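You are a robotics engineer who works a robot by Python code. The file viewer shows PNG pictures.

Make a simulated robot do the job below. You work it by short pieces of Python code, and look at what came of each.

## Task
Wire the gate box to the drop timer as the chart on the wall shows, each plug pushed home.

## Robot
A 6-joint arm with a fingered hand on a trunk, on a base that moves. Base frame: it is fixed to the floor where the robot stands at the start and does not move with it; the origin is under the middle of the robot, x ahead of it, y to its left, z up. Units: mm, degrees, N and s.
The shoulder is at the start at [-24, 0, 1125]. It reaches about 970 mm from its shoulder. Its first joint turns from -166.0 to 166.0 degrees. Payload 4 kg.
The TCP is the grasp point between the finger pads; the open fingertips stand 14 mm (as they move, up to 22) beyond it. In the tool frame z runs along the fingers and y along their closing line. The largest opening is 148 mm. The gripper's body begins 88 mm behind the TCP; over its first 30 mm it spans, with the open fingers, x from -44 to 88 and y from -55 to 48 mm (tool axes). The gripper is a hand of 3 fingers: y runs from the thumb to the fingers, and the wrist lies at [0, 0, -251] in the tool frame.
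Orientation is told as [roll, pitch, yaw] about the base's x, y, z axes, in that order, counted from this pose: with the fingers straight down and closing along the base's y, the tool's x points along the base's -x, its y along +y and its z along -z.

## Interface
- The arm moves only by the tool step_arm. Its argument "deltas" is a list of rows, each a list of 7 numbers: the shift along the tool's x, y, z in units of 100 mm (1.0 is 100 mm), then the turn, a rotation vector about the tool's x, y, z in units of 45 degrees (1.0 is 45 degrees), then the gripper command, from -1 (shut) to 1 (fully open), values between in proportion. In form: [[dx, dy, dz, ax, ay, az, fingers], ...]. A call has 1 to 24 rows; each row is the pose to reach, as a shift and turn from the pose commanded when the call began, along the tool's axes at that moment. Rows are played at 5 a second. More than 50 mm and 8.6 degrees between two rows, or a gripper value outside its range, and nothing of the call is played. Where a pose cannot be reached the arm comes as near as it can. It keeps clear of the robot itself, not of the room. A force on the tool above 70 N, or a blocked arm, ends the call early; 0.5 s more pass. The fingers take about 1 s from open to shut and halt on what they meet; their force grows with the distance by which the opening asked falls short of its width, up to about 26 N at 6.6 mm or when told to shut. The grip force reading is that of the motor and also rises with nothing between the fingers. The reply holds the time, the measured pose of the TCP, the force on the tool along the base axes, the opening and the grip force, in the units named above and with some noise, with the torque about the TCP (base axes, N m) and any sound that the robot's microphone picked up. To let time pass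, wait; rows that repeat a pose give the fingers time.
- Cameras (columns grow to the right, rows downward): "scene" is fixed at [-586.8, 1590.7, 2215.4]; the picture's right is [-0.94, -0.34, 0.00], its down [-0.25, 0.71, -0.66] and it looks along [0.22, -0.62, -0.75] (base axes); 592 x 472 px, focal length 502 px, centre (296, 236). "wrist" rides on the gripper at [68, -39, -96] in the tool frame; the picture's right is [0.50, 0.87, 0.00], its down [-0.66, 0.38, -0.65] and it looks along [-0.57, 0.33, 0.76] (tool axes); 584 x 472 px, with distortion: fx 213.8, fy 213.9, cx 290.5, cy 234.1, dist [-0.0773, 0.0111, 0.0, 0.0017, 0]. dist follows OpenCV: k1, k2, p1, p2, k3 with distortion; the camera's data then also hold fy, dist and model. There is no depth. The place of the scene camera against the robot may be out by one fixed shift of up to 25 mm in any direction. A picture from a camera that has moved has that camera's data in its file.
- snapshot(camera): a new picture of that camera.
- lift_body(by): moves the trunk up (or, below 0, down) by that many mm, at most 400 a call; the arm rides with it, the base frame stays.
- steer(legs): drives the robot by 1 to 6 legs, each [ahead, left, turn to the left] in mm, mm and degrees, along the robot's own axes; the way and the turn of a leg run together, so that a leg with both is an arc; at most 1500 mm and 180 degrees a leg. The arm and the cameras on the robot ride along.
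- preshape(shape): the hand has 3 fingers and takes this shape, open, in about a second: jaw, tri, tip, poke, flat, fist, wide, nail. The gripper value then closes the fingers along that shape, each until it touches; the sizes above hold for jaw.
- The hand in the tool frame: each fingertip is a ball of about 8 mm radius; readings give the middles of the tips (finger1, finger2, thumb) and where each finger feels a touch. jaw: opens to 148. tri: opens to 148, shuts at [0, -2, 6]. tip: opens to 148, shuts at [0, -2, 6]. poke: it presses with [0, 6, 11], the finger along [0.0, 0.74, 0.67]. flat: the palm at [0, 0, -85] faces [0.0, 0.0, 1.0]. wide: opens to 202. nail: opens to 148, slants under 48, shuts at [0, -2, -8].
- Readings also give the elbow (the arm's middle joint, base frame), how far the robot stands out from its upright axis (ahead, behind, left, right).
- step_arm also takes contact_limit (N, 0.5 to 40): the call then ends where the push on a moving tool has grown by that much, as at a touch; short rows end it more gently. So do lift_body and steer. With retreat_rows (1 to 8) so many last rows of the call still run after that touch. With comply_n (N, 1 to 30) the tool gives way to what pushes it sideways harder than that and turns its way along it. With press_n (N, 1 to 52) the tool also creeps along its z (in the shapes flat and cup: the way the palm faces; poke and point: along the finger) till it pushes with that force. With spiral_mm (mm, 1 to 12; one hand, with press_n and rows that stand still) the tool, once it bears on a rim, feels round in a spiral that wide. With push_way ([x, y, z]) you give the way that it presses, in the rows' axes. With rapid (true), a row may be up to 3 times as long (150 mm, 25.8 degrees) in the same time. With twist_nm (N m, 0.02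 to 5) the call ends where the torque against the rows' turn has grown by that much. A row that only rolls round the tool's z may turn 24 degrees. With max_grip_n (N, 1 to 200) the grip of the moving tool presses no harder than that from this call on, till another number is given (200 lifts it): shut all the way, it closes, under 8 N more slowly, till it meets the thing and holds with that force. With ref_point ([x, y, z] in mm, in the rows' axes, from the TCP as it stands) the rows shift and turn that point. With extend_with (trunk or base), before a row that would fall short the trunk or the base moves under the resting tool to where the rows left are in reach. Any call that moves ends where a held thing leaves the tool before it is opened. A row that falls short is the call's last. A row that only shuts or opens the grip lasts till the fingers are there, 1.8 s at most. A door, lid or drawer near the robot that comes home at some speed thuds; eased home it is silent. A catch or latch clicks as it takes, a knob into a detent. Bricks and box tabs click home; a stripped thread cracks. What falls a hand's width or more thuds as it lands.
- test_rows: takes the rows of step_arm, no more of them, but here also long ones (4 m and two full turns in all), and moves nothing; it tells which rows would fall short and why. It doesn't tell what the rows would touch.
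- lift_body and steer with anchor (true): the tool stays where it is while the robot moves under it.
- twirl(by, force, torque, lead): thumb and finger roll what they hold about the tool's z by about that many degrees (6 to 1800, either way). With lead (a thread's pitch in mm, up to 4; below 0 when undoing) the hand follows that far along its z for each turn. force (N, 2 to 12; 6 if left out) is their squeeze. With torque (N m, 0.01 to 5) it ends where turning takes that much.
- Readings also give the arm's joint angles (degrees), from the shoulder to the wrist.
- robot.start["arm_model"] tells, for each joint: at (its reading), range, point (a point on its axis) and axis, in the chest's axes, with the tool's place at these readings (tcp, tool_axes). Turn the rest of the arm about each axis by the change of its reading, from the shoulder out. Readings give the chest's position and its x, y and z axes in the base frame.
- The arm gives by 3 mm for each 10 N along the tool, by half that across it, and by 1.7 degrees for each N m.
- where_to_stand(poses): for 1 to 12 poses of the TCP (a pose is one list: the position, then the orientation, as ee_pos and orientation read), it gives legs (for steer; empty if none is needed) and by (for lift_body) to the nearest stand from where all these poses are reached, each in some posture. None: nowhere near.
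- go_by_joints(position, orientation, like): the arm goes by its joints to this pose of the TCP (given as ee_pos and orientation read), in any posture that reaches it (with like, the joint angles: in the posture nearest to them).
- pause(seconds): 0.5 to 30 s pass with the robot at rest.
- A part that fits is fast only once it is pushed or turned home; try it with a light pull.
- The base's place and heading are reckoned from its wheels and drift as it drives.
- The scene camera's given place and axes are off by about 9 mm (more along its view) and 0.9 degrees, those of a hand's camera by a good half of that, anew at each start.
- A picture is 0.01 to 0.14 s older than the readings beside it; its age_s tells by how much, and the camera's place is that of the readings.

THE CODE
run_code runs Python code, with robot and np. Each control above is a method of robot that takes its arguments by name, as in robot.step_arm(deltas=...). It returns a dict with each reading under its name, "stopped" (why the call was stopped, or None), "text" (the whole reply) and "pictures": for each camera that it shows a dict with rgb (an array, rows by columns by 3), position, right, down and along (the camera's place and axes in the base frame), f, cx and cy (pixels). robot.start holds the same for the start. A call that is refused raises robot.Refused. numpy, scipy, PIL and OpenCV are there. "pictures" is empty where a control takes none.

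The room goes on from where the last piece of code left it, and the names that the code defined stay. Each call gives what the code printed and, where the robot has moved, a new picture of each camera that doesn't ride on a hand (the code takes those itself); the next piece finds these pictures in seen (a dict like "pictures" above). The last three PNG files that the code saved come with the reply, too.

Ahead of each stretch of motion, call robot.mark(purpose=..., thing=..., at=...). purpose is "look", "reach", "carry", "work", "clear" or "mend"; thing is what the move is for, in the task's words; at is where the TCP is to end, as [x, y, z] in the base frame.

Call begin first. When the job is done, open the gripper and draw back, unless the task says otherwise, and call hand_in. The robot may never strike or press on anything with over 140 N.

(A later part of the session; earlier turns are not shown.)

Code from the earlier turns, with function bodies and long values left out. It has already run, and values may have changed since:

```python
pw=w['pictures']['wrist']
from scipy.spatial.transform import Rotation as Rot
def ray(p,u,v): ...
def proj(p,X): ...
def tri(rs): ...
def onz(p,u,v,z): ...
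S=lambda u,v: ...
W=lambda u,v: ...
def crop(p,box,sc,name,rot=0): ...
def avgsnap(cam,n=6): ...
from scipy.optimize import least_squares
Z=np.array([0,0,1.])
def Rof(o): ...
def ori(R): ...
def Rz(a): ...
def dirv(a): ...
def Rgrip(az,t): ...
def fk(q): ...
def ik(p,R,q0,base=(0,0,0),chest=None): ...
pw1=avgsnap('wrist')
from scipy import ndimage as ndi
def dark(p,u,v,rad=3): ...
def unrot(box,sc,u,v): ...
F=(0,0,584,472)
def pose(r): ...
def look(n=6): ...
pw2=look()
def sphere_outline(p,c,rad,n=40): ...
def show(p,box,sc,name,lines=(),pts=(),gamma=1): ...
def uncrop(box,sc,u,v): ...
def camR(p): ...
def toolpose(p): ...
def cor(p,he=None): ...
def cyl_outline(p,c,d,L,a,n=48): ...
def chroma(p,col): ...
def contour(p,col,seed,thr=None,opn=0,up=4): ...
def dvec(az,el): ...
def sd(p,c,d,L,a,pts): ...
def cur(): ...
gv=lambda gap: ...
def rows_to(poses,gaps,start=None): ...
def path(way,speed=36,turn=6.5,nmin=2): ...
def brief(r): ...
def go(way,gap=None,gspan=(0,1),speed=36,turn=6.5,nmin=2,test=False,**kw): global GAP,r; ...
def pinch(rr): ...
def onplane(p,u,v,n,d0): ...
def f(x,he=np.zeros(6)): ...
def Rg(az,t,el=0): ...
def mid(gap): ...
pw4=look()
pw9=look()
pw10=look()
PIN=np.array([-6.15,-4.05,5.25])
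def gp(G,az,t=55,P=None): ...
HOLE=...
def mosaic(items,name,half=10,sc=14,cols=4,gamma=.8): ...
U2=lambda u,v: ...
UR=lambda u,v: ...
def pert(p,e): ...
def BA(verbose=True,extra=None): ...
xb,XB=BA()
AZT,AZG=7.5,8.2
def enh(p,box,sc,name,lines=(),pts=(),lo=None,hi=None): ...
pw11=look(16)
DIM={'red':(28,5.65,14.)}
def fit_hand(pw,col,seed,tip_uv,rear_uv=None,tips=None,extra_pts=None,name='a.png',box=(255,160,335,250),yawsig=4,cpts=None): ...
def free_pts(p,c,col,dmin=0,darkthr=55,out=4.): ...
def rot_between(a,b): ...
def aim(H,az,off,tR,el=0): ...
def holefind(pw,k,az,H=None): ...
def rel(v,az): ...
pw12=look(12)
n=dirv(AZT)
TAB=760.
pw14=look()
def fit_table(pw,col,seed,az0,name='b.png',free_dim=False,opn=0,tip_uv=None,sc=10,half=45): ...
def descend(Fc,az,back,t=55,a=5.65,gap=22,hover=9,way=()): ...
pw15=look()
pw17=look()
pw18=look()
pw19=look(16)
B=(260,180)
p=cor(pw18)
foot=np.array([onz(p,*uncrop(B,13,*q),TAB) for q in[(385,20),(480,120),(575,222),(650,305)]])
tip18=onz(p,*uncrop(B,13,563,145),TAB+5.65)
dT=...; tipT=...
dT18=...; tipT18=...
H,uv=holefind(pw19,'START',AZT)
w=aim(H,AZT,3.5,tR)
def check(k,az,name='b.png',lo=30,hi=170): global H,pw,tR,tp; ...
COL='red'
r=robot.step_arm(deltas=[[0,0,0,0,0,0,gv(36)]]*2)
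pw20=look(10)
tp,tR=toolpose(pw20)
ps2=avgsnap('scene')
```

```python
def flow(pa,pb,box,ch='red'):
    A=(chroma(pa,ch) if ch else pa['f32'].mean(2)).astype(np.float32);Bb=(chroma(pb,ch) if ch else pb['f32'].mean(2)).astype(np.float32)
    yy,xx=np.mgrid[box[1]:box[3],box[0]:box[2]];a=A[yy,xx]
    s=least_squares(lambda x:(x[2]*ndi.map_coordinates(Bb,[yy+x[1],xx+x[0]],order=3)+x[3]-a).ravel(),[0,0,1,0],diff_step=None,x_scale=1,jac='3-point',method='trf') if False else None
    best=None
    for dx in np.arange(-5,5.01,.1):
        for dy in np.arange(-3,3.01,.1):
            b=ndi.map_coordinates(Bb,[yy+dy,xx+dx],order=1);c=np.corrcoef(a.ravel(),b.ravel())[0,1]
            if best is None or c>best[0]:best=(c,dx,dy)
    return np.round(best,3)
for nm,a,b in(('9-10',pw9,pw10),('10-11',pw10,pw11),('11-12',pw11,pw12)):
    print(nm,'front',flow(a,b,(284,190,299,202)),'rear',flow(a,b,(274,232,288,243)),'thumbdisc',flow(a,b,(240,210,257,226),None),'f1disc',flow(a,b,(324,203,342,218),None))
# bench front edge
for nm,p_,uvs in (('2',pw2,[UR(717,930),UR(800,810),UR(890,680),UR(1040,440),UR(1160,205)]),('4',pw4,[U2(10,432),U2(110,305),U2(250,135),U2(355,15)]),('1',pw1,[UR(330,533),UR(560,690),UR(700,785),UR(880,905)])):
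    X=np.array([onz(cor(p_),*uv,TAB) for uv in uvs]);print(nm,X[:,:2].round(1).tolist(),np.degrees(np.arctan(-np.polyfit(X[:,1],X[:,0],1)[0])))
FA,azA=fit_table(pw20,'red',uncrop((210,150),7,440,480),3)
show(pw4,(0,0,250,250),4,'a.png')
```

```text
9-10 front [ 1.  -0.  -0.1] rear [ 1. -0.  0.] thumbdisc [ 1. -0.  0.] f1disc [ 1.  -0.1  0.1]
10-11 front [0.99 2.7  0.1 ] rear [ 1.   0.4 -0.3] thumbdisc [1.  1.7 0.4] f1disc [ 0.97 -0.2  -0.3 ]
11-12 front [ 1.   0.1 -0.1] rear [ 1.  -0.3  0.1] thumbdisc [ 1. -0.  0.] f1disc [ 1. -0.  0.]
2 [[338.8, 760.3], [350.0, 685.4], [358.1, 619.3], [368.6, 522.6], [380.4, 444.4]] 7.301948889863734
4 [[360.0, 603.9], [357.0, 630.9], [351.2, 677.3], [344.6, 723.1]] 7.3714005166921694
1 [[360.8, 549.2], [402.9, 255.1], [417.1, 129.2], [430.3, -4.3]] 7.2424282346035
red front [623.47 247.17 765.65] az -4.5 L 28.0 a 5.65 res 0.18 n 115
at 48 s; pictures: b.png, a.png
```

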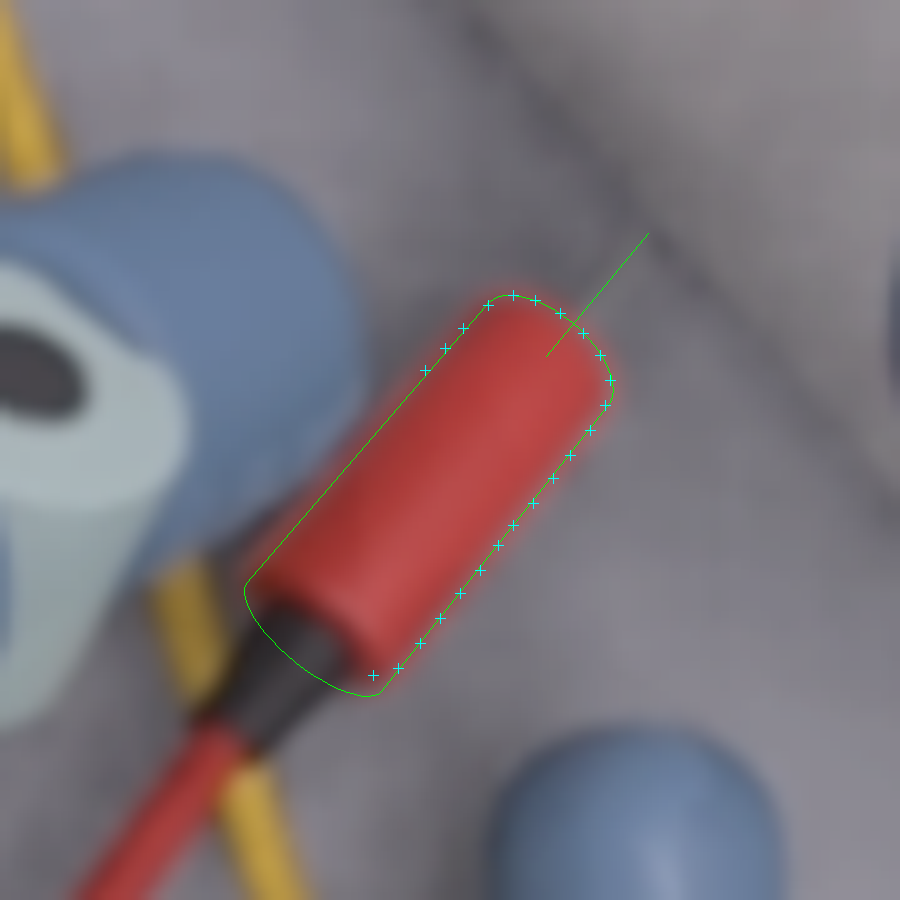

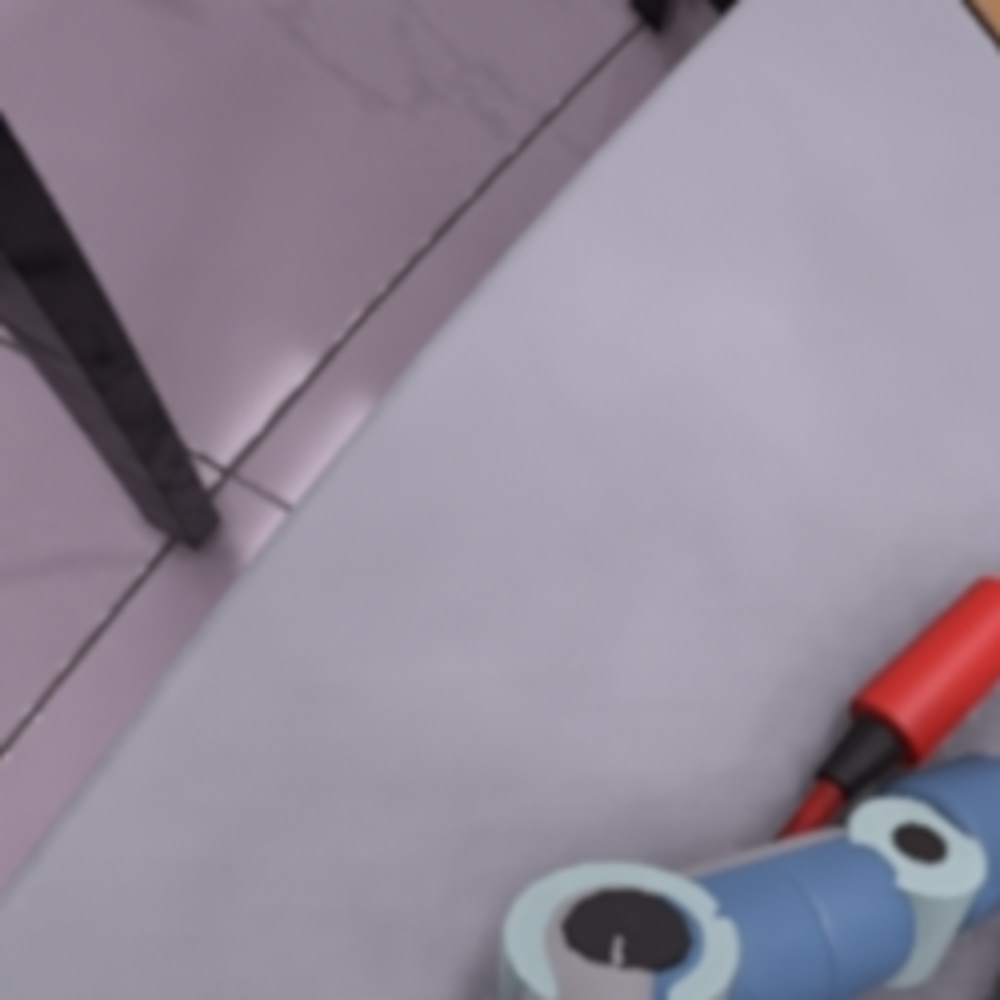

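```python
AZE=7.3;EP=np.array([380.4,444.4,TAB])
def edge(y): return EP+dirv(AZE+90)*(y-EP[1])/np.cos(np.radians(AZE))
def Rroll(az,t,rho): return Rot.from_rotvec(dirv(az)*np.radians(rho)).as_matrix()@Rgrip(az,t)   # rho>0: right side down
chest=(np.array(r['chest position']),np.array(r['chest axes']).T)
def qpath(way,q0=None):
    q=np.array(r['joint angles']) if q0 is None else q0
    for p_,R_ in way:
        q,e=ik(p_,R_,q,chest=chest);a,b,P=fk(q);print(p_.round(0),q.round(0),round(e,1),'wrist',(chest[0]+chest[1]@P[4]).round(0))
    return q
def gp(G,az,t=55,rho=0,P=None):
    R=Rroll(az,t,rho);return (np.array(G,float)-R@(PIN if P is None else P),R)
for y in (250,170):
    qpath([gp([590,250,780],-6,58),gp([520,240,780],-35,58),gp([460,y,780],-65,58,10),gp(edge(y)+[0,0,15],AZE-90,58,35),gp(edge(y)+[60,0,60],-40,65,15),gp([560,250,805],AZT,75),gp([620,252,797],AZT,77)])
qpath([gp([490,440,780],60,58),gp([490,440,780],100,58),gp(edge(480)+[0,0,15],AZE+90,58,-35),gp([480,430,820],50,70,-15),gp([600,403,795],AZG,77)])
pB=onz(ps2,100+39.0,120+79.5,765);print(pB)
```

```text
[589. 250. 789.] [  7.  54.   0. 126.   7. -66.  62.] 0.0 wrist [378. 272. 922.]
[519. 240. 789.] [ -8.  54.   0. 129.  48. -66.  69.] 0.0 wrist [345. 362. 922.]
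[458. 250. 789.] [-18.  55.   0. 124.  83. -61.  78.] 0.0 wrist [347. 433. 920.]
[400. 250. 782.] [-25.  60.   0. 126.  91. -66. 114.] 0.0 wrist [297. 451. 891.]
[462. 249. 828.] [-15.  55.   0. 139.  53. -80.  94.] 0.0 wrist [271. 374. 931.]
[557. 249. 813.] [ 17.  63.   0. 130. -15. -95.  57.] 0.0 wrist [317. 218. 878.]
[617. 251. 805.] [ 15.  64.   0. 120. -13. -88.  59.] 0.0 wrist [375. 219. 862.]
[589. 250. 789.] [  7.  54.   0. 126.   7. -66.  62.] 0.0 wrist [378. 272. 922.]
[519. 240. 789.] [ -8.  54.   0. 129.  48. -66.  69.] 0.0 wrist [345. 362. 922.]
[458. 170. 789.] [ -6.  55.   0. 129.  69. -63.  83.] 0.0 wrist [347. 353. 920.]
[410. 170. 782.] [-11.  60.   0. 130.  76. -69. 119.] 0.0 wrist [308. 371. 891.]
[473. 169. 828.] [  2.  55.   0. 141.  37. -85.  92.] 0.0 wrist [281. 294. 931.]
[557. 249. 813.] [ 17.  63.   0. 130. -15. -95.  57.] 0.0 wrist [317. 218. 878.]
[617. 251. 805.] [ 15.  64.   0. 120. -13. -88.  59.] 0.0 wrist [375. 219. 862.]
[490. 439. 789.] [ 10.  54.   0. 125. -57. -63.  54.] 0.0 wrist [384. 255. 922.]
[491. 440. 789.] [  13.   58.    0.   98. -111.  -64.   77.] 0.0 wrist [527. 230. 922.]
[371. 479. 783.] [  9.  61.   0. 131. -70. -71.   1.] 0.0 wrist [323. 258. 891.]
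[477. 429. 829.] [  8.  58.   0. 136. -41. -87.  31.] 0.0 wrist [309. 263. 911.]
[597. 402. 803.] [ -8.  64.   0. 120.   9. -89.  61.] 0.0 wrist [355. 367. 860.]
[510.22 431.84 765.  ]
at 48 s; pictures: none, as the robot has not moved
```

```python
p=cor(pw20)
for uv in((290,715),(420,1100),(140,270)): print('yellow',rel(onz(p,*uncrop((210,150),7,*uv),762.5)-FA,azA))
robot.mark(purpose='reach',thing='red lead plug',at=list(FA-21*dirv(azA)+[0,0,11]))
t_=58;R=Rgrip(azA,t_);G=FA-14*dirv(azA);G[2]=TAB+8.4;pt=G-R@pinch(13.7)
GAP=36
go([(pt+[0,0,12],R)],gap=24,gspan=(0,.3),speed=5,nmin=4)
go([(pt+[0,0,-1],R)],speed=3,contact_limit=3)
tp,tR=cur();dn=list(map(float,tR.T@-Z));print(rel(tp-pt,azA))
tg=pt-7*dirv(azA);tg[2]=tp[2];sh=tR.T@(tg-tp)/100
r=robot.step_arm(deltas=[[*map(float,sh*f_),0,0,0,gv(24)] for f_ in(.35,.7,1)],press_n=3,push_way=dn,max_grip_n=7);brief(r)
pw21=look();tp,tR=toolpose(pw21);print([(tp+tR@np.array(t_)).round(1) for t_ in r['fingertips']])
FA,azA=fit_table(pw21,'red',proj(cor(pw21),FA-8*dirv(azA))[0],azA)
print(rel(tp+tR@pinch(13.7)-FA,azA))
show(pw21,(210,150,370,310),7,'a.png',gamma=.7)
```

```text
yellow [-37.47  -5.16  -3.15]
yellow [-54.9  -46.89  -3.15]
yellow [-21.35  34.56  -3.15]
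time: 48.8 | ee_pos: [608.5, 246.2, 789.9] | orientation: [38.6, 47.2, -137.0] | contact_force: [0.6, 0.1, -0.5] | moment: [0.0, -0.02, -0.02] | finger_gap: 25.0 | finger_force: 0.0 | fingertips: [[18.2, 9.3, 6.4], [-16.5, 9.7, 5.7], [-0.3, -19.8, 6.5]] | joint angles: [8.7, 54.1, 0.0, 123.2, 4.2, -62.7, 61.8] | joints allow a turn about the tool's z of: [110.0, -230.0]
time: 50.4 | ee_pos: [607.6, 247.0, 779.3] | orientation: [38.6, 47.3, -137.3] | contact_force: [-1.0, -0.5, 2.7] | moment: [0.06, 0.02, -0.05] | finger_gap: 24.7 | finger_force: 0.0 | fingertips: [[18.2, 9.3, 6.4], [-16.5, 9.7, 5.7], [0.2, -18.2, 5.7]] | touch: [-, -, [-5.2, -21.5, 15.2]] | joint angles: [8.4, 55.7, 0.0, 122.3, 4.9, -63.4, 62.0] | joints allow a turn about the tool's z of: [110.0, -230.0] | stopped in row 5: the force on the tool changed by as much as was asked; the commanded pose now lies on the row's line, as far along as the tool got
[ 0.58 -2.09  2.06]
time: 51.5 | ee_pos: [600.0, 249.8, 780.2] | orientation: [38.7, 47.4, -137.3] | contact_force: [1.5, -0.8, 3.3] | moment: [0.02, -0.02, 0.0] | finger_gap: 24.1 | finger_force: 0.1 | fingertips: [[18.2, 9.3, 6.4], [-16.5, 9.7, 5.7], [-0.3, -19.1, 6.3]] | touch: [-, -, [-5.2, -21.6, 15.6]] | joint angles: [8.0, 55.7, 0.0, 123.5, 5.3, -64.8, 62.1] | joints allow a turn about the tool's z of: [110.0, -230.0]
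[array([616.6, 249.7, 793.9]), array([598.9, 233.4, 768.9]), array([601.9, 266.3, 768.3])]
red front [630.35 246.44 765.65] az -5.6 L 28.0 a 5.65 res 1.61 n 88
[-28.7    0.63   5.29]
at 52 s; pictures: scene, b.png, a.png
```

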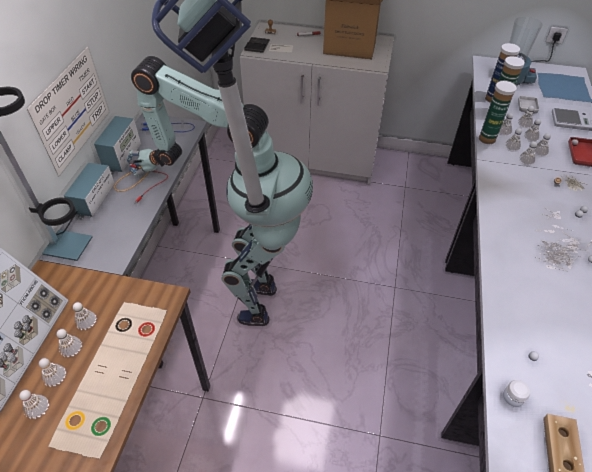

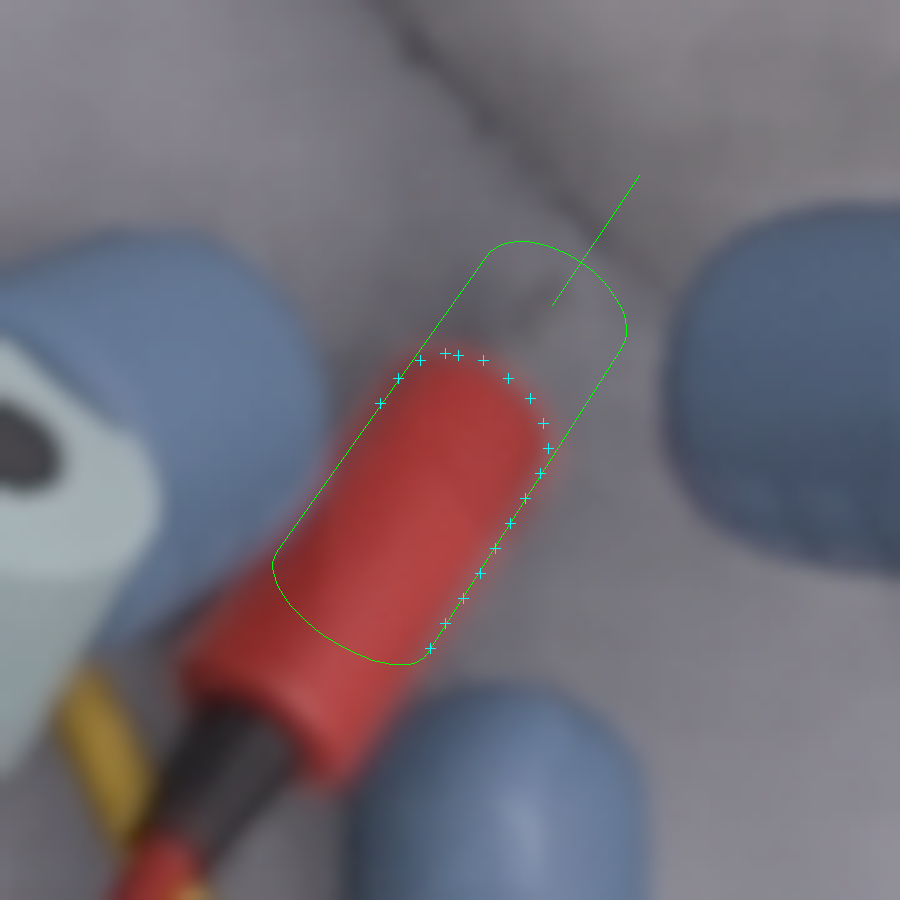

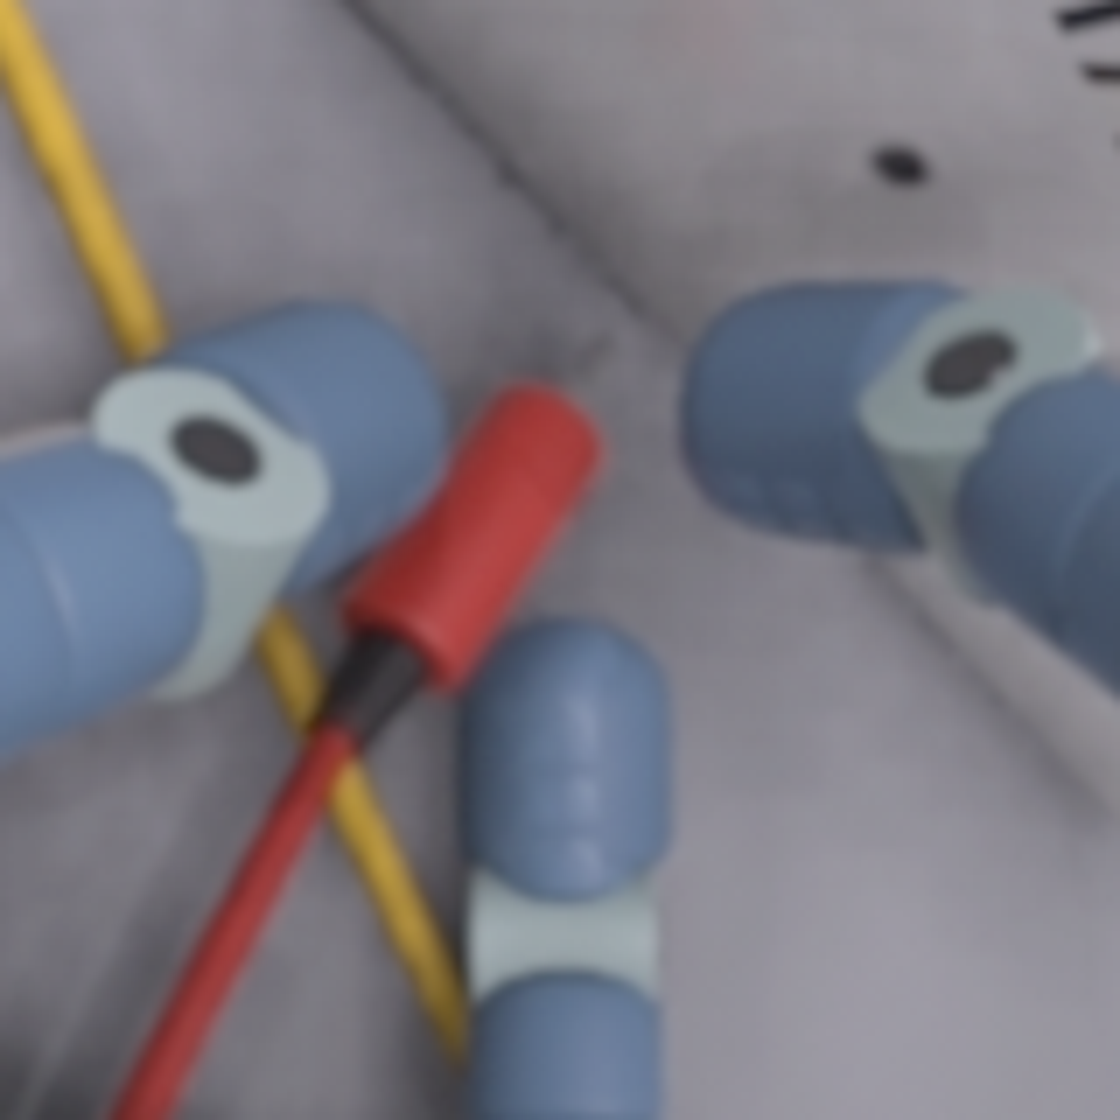

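```python
TAB=759.5
def fit_table(pw,col,seed,az0,name='b.png',free_dim=False,opn=0,sc=10,half=45,pitch=False,out=4.):
    p=cor(pw);L,a,PL=DIM[col];call=contour(pw,col,seed,opn=opn);c=free_pts(pw,call,col,out=out);c0=onz(p,*call.mean(0),TAB+a)
    def g(x):
        L_,a_=(x[4],x[5]) if free_dim else (L,a);d=dvec(x[2],x[3]);return np.r_[x[:2],TAB+a_],d,L_,a_
    def f(x):
        Fc,d,L_,a_=g(x);return np.r_[sd(p,Fc-L_/2*d,d,L_,a_,c),.5*np.clip(sd(p,Fc-L_/2*d,d,L_,a_,call[::2]),0,None),x[3]*(.15 if pitch else 5)]
    s=min((least_squares(f,np.r_[(c0+(L/2+o)*dirv(az0))[:2],az0,0,[L,a] if free_dim else []],loss='soft_l1',f_scale=.3) for o in(-4,-1,2)),key=lambda s:s.cost);Fc,d,L_,a_=g(s.x)
    print(col,'front',Fc,'az %.1f el %.1f L %.1f a %.2f res %.2f n %d'%(s.x[2],s.x[3],L_,a_,np.abs(s.fun[:len(c)]).mean(),len(c)))
    u,v=np.round(seed).astype(int)
    if name: show(pw,(u-half,v-half,u+half,v+half),sc,name,[cyl_outline(p,Fc-L_/2*d,d,L_,a_)[0],proj(p,np.array([Fc,Fc+PL*d]))],pts=c[::5],gamma=.7)
    return Fc,s.x[2]
FA,azA=fit_table(pw21,'red',uncrop((210,150),7,480,540),-4,pitch=True)
print(rel(tp+tR@pinch(13.7)-FA,azA))
```

```text
red front [618.83 247.26 765.15] az -11.6 el -7.8 L 28.0 a 5.65 res 0.09 n 89
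[-17.16  -0.85   5.79]
at 52 s; pictures: b.png
```

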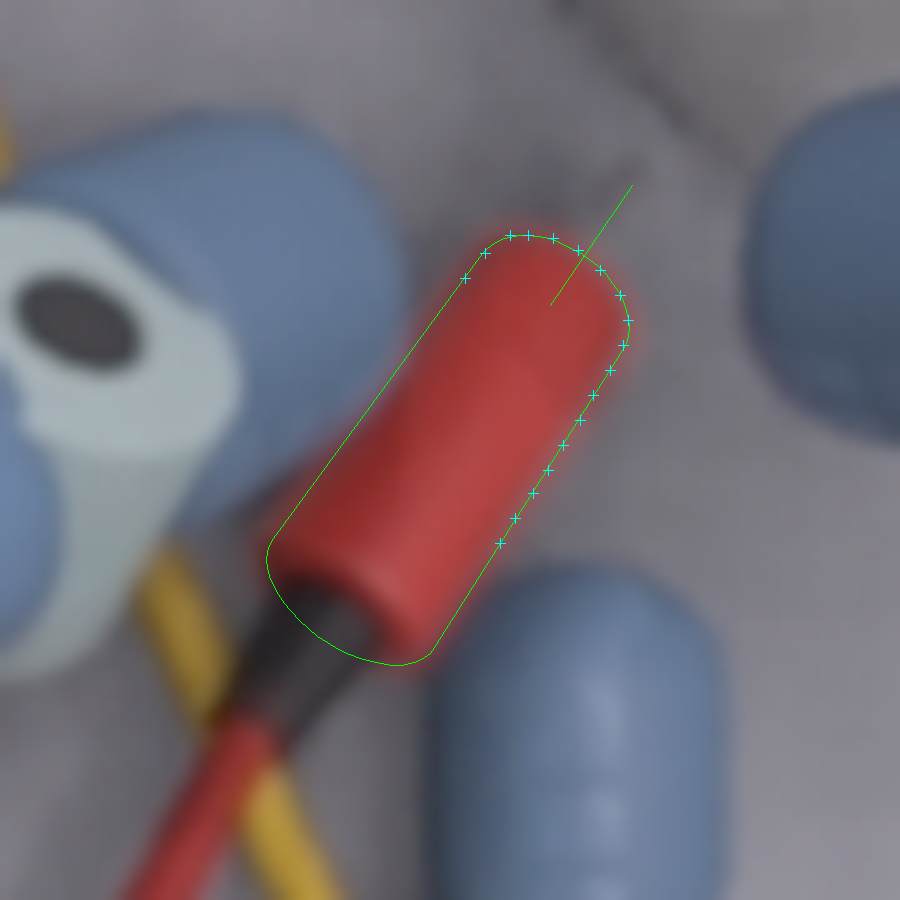

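```python
dn=list(map(float,tR.T@-Z));sh=list(map(float,tR.T@(-2.0*dirv(-5)+.5*dirv(85))/100))
r=robot.step_arm(deltas=[sh+[0,0,0,gv(24)]]*2+[sh+[0,0,0,gv(14.5)]]*4,press_n=6,push_way=dn,max_grip_n=7);GAP=14.5;brief(r)
pw22=look();tp,tR=toolpose(pw22);print([(tp+tR@np.array(t_)).round(1) for t_ in r['fingertips']])
show(pw22,(210,150,370,310),7,'a.png',gamma=.7)
```

```text
time: 54.0 | ee_pos: [598.2, 250.6, 777.1] | orientation: [38.6, 47.4, -137.3] | contact_force: [0.2, -0.6, 1.7] | mean force: [0.39, 0.12, 2.41] | moment: [0.04, 0.01, 0.04] | finger_gap: 15.8 | finger_force: 3.8 | fingertips: [[9.6, 5.9, 4.1], [-10.8, 8.3, 5.7], [-0.1, -13.5, 4.8]] | touch: [-, [-8.5, 1.9, 5.3], [-4.1, -9.4, 7.3]] | joint angles: [7.9, 56.1, 0.0, 123.7, 5.4, -65.2, 62.1] | joints allow a turn about the tool's z of: [110.0, -230.0]
[array([607.1, 250.9, 784.3]), array([598.7, 239.4, 769.4]), array([599.1, 263.6, 768.6])]
at 54 s; pictures: scene, a.png
```

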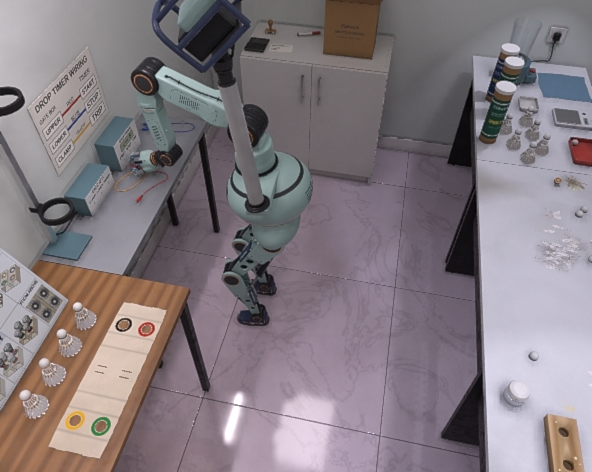

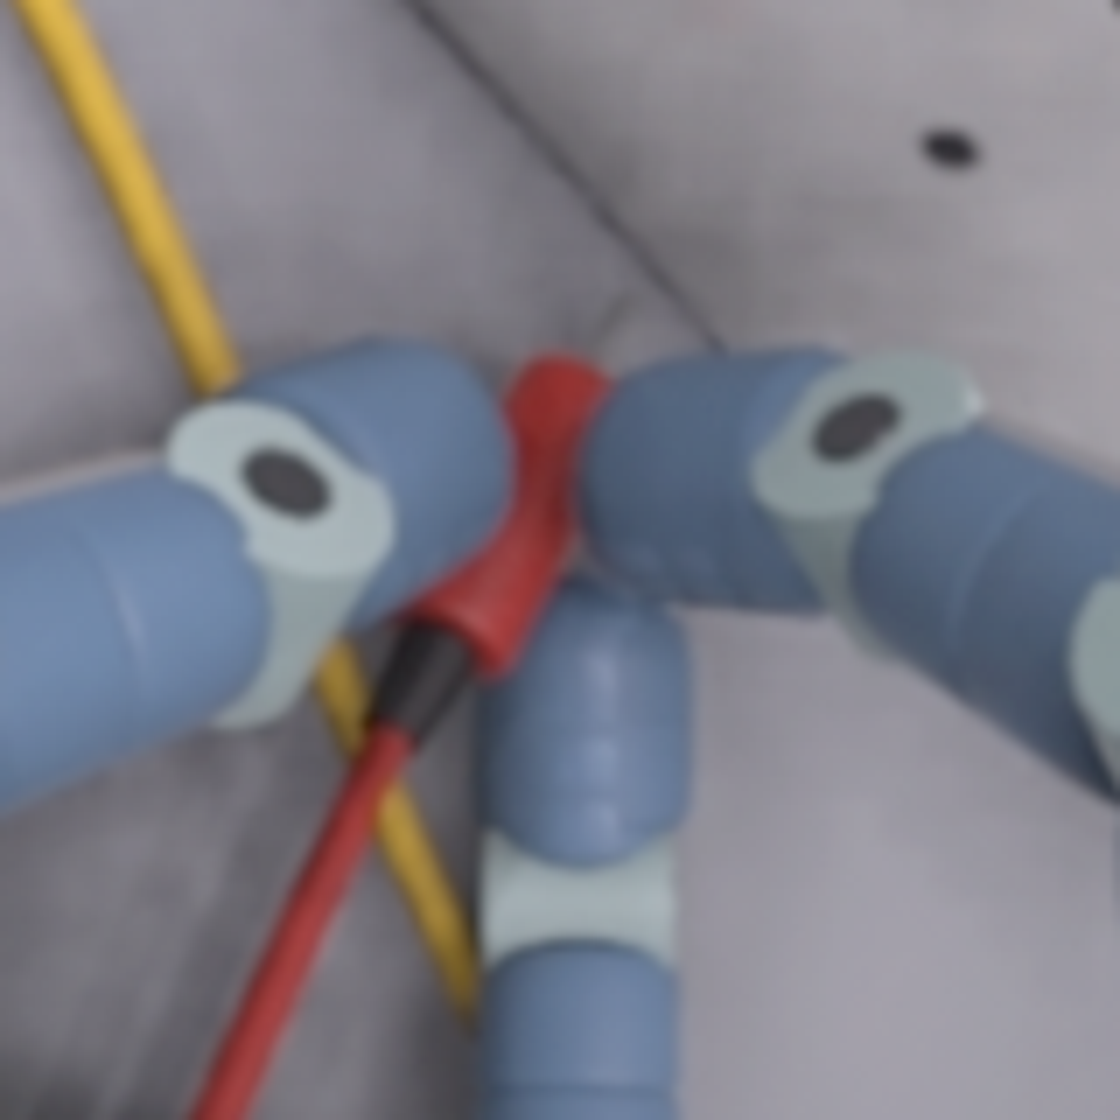

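```python
def mids(): return (np.array(r['fingertips'][1])+np.array(r['fingertips'][2]))/2
PIN=mids();G0=tp+tR@PIN;print(PIN,G0)
azE=AZE-90;rho=35;u_=Rot.from_rotvec(dirv(azE)*np.radians(rho)).apply(Z);print(u_)
E_=edge(150);Gend=E_+u_*(5.65+3.5+7)
way=[(tp+[-2,0,9],tR),gp([565,243,783],-14,58),gp([500,210,783],-42,58,3),gp([445,170,784],-68,58,16),gp(Gend,azE,58,rho)]
go(way,speed=28,turn=6,test=True)
robot.mark(purpose='carry',thing='red lead plug to the bench edge',at=list(way[-1][0]))
go(way,speed=28,turn=6)
pw23=look();tp,tR=toolpose(pw23);print([(tp+tR@np.array(t_)).round(1) for t_ in r['fingertips']])
p=cor(pw23)
show(pw23,(210,150,370,310),7,'a.png',gamma=.7);show(pw23,F,2,'b.png',[proj(p,np.array([edge(y) for y in range(0,300,10)]))])
```

```text
[-5.45 -2.6   5.25] [598.91 251.49 769.01]
[-0.57 -0.07  0.82]
18 every row is in reach
fingertips at the last pose, as now bent (base frame): [[403.0, 138.0, 785.0], [399.0, 145.0, 766.0], [420.0, 149.0, 779.0]]
time: 58.4 | ee_pos: [406.1, 147.7, 780.8] | orientation: [-18.6, 63.0, 96.5] | contact_force: [-0.1, -0.4, -0.7] | moment: [0.02, 0.01, -0.01] | finger_gap: 14.2 | finger_force: 0.1 | fingertips: [[12.2, 8.2, 5.1], [-11.6, 8.3, 5.6], [0.8, -13.6, 5.4]] | touch: [-, [-11.0, 1.1, 6.9], [-5.2, -9.8, 6.7]] | joint angles: [-8.1, 61.4, 0.0, 131.9, 72.1, -70.5, 120.9] | joints allow a turn about the tool's z of: [50.0, -290.0]
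[array([400.5, 136.1, 785.9]), array([399.3, 146.5, 764.5]), array([419.8, 149.6, 778.8])]
at 58 s; pictures: scene, a.png, b.png
```

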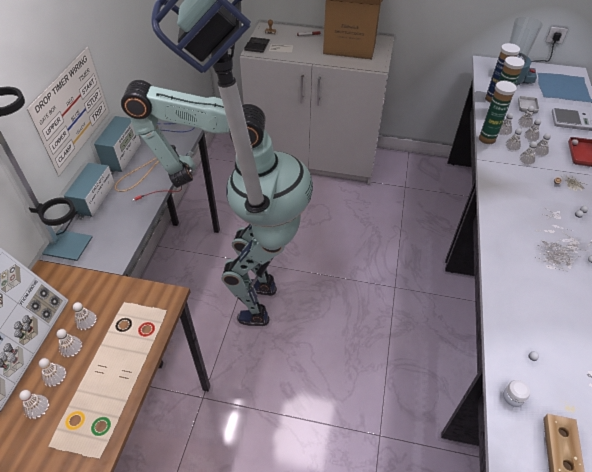

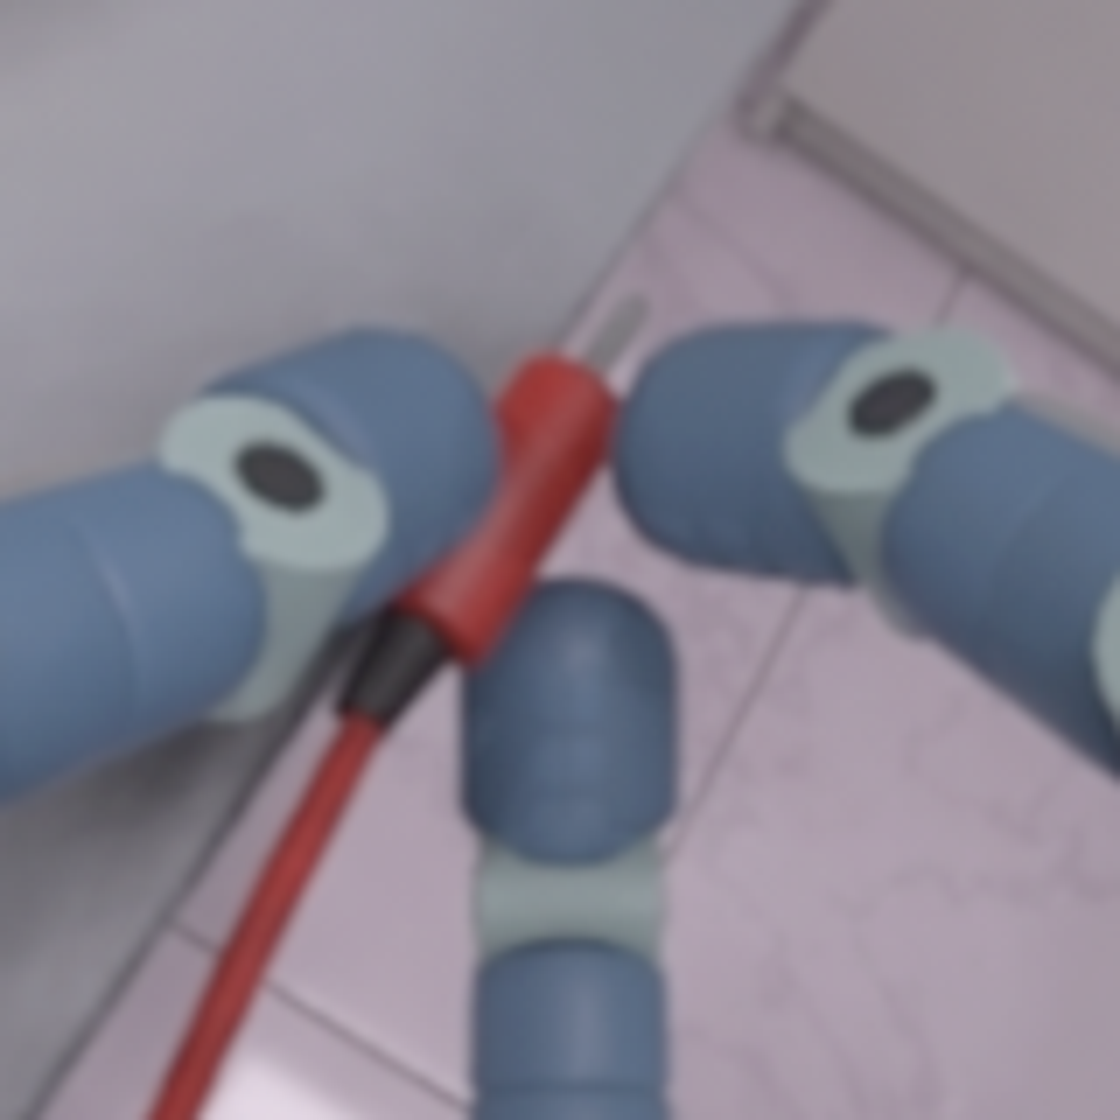

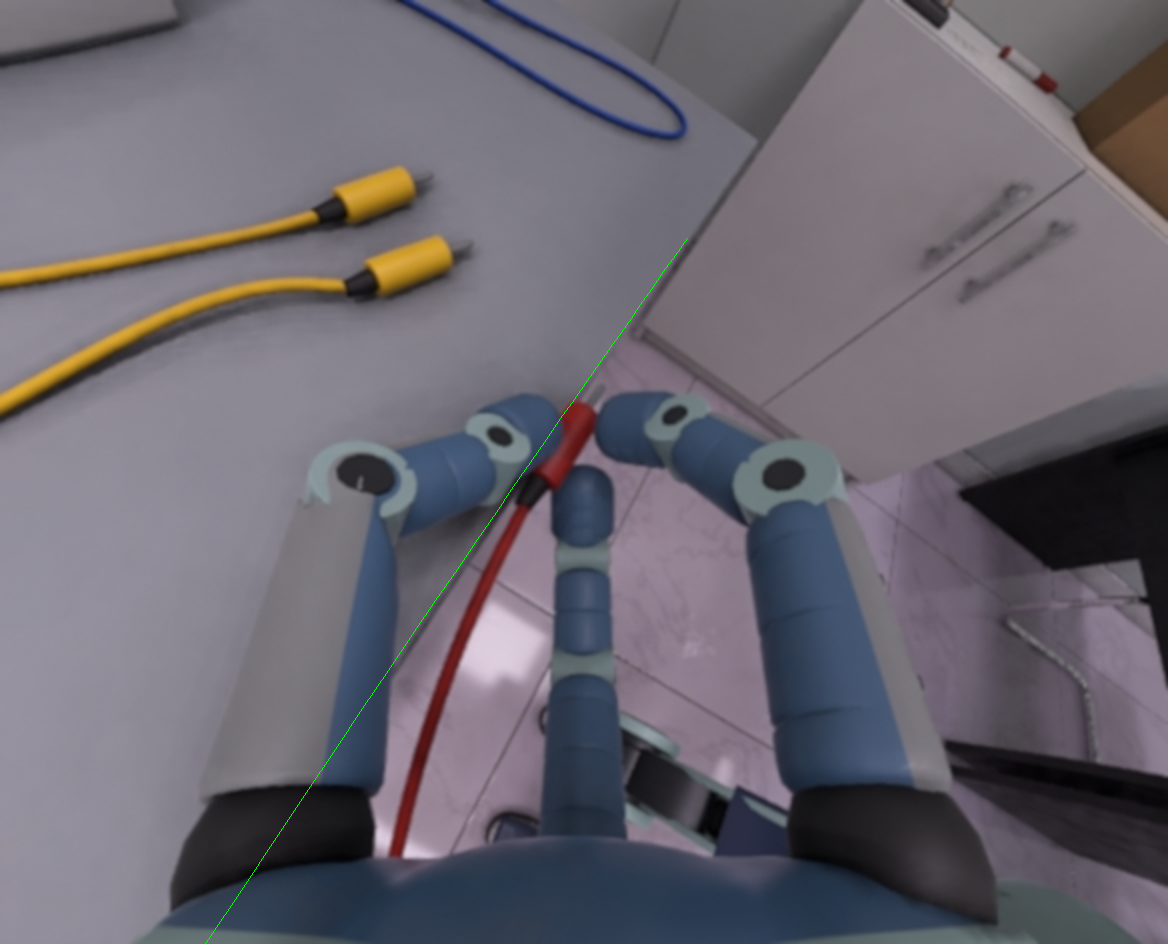

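```python
robot.mark(purpose='work',thing='seat the red plug in the fingers on the bench edge',at=list(tp-13*u_))
go([(tp-15*u_,tR)],speed=2.5,contact_limit=4)
pw24=look();tp,tR=toolpose(pw24);print([(tp+tR@np.array(t_)).round(1) for t_ in r['fingertips']])
show(pw24,(210,150,370,310),7,'a.png',gamma=.7)
```

```text
time: 60.3 | ee_pos: [413.8, 148.1, 767.8] | orientation: [-18.4, 63.0, 96.8] | contact_force: [-1.7, -0.2, 1.3] | moment: [-0.03, -0.02, 0.02] | finger_gap: 14.3 | finger_force: 1.1 | fingertips: [[13.2, 7.5, 5.3], [-12.9, 7.5, 6.6], [0.8, -13.6, 5.4]] | touch: [[8.0, 4.9, 8.5], -, [-4.1, -13.1, 12.7]] | joint angles: [-7.9, 63.0, 0.0, 129.3, 72.3, -70.2, 119.7] | joints allow a turn about the tool's z of: [50.0, -290.0]
[array([410.8, 136.7, 776.5]), array([409.9, 147.5, 752.6]), array([429.3, 150.5, 768.4])]
at 60 s; pictures: scene, a.png
```

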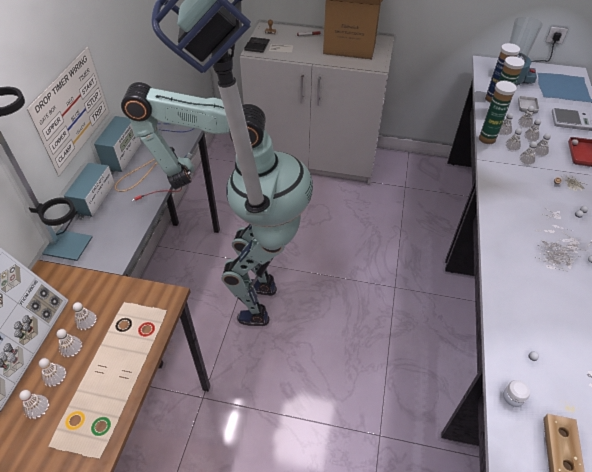

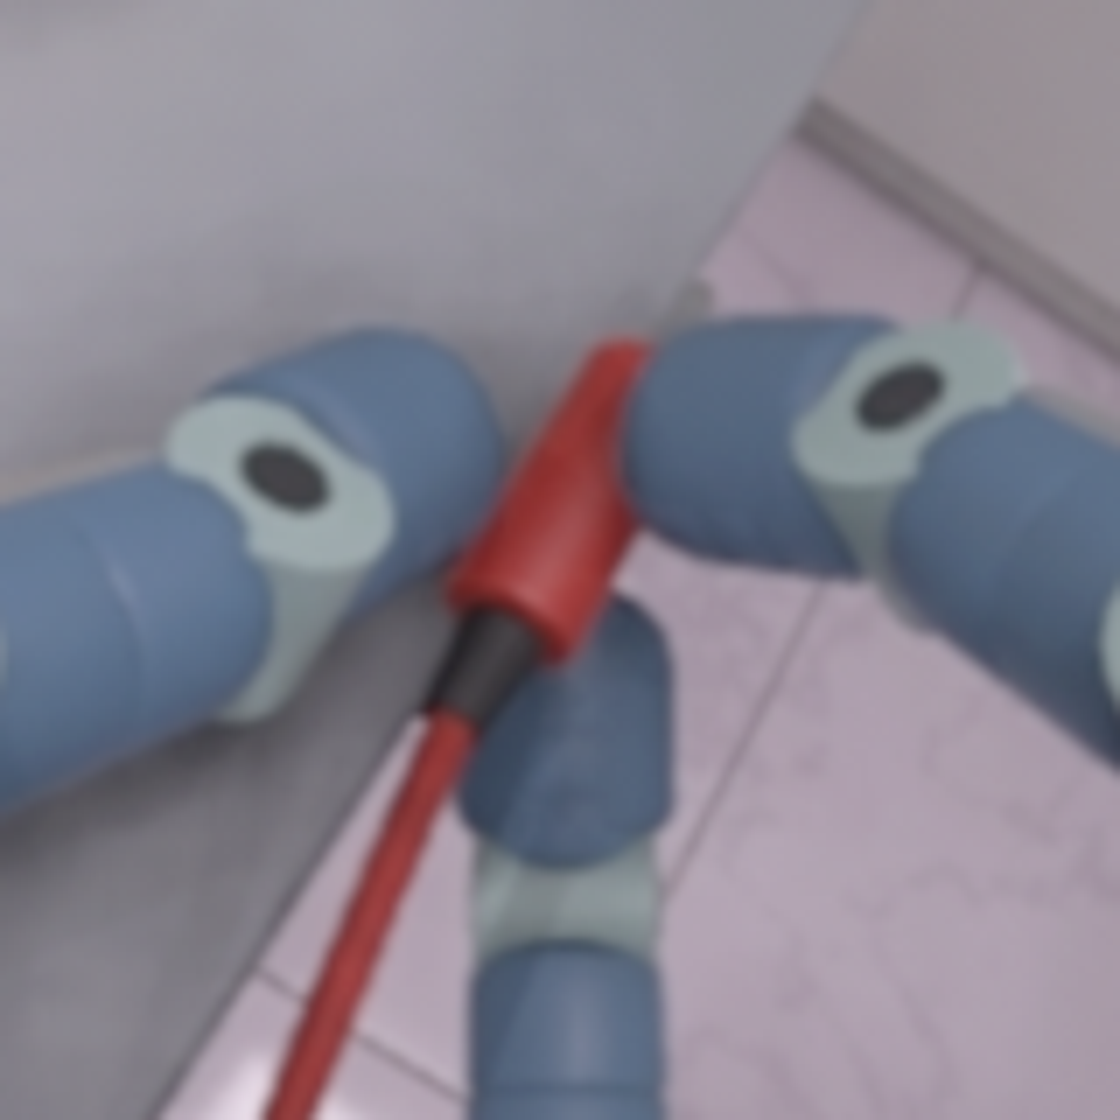

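```python
r=robot.step_arm(deltas=[[0,0,0,0,0,0,-1]]*3,max_grip_n=12);GAP=0;brief(r)
pw25=look();tp,tR=toolpose(pw25)
robot.mark(purpose='carry',thing='red lead plug to START',at=list(tp+[12,0,25]))
go([(tp+8*u_,tR),(tp+[12,0,25],tR)],speed=8)
pw26=look();tp,tR=toolpose(pw26);print([(tp+tR@np.array(t_)).round(1) for t_ in r['fingertips']])
show(pw25,(210,150,370,310),7,'b.png',gamma=.7);show(pw26,(210,150,370,310),7,'a.png',gamma=.7)
```

```text
time: 61.5 | ee_pos: [413.8, 147.8, 768.1] | orientation: [-18.4, 63.0, 96.7] | contact_force: [0.2, -0.4, 2.8] | mean force: [-0.68, -0.29, 2.0] | moment: [-0.1, 0.02, -0.02] | finger_gap: 14.2 | finger_force: 11.8 | fingertips: [[11.2, 6.6, 4.9], [-10.4, 7.0, 4.0], [0.4, -12.2, 4.8]] | touch: [[7.2, 5.4, 9.3], [-6.2, 3.6, 3.2], [-1.3, -6.9, 3.9]] | joint angles: [-7.8, 63.0, 0.0, 129.3, 72.3, -70.3, 119.7] | joints allow a turn about the tool's z of: [50.0, -290.0]
time: 63.2 | ee_pos: [427.3, 149.4, 794.2] | orientation: [-18.4, 62.8, 96.8] | contact_force: [-0.5, 0.0, 0.4] | moment: [-0.05, -0.02, -0.01] | finger_gap: 13.7 | finger_force: 7.9 | fingertips: [[9.9, 5.9, 5.2], [-10.6, 5.9, 4.9], [0.4, -12.2, 4.8]] | touch: [[5.6, 4.1, 6.7], [-5.5, 2.9, 4.1], [-0.7, -7.1, 4.5]] | joint angles: [-7.1, 58.4, 0.0, 130.5, 72.7, -69.3, 116.3] | joints allow a turn about the tool's z of: [50.0, -280.0]
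[array([423.1, 138.8, 797.7]), array([421.9, 148.3, 779.6]), array([438.9, 150.5, 792. ])]
at 63 s; pictures: scene, b.png, a.png
```

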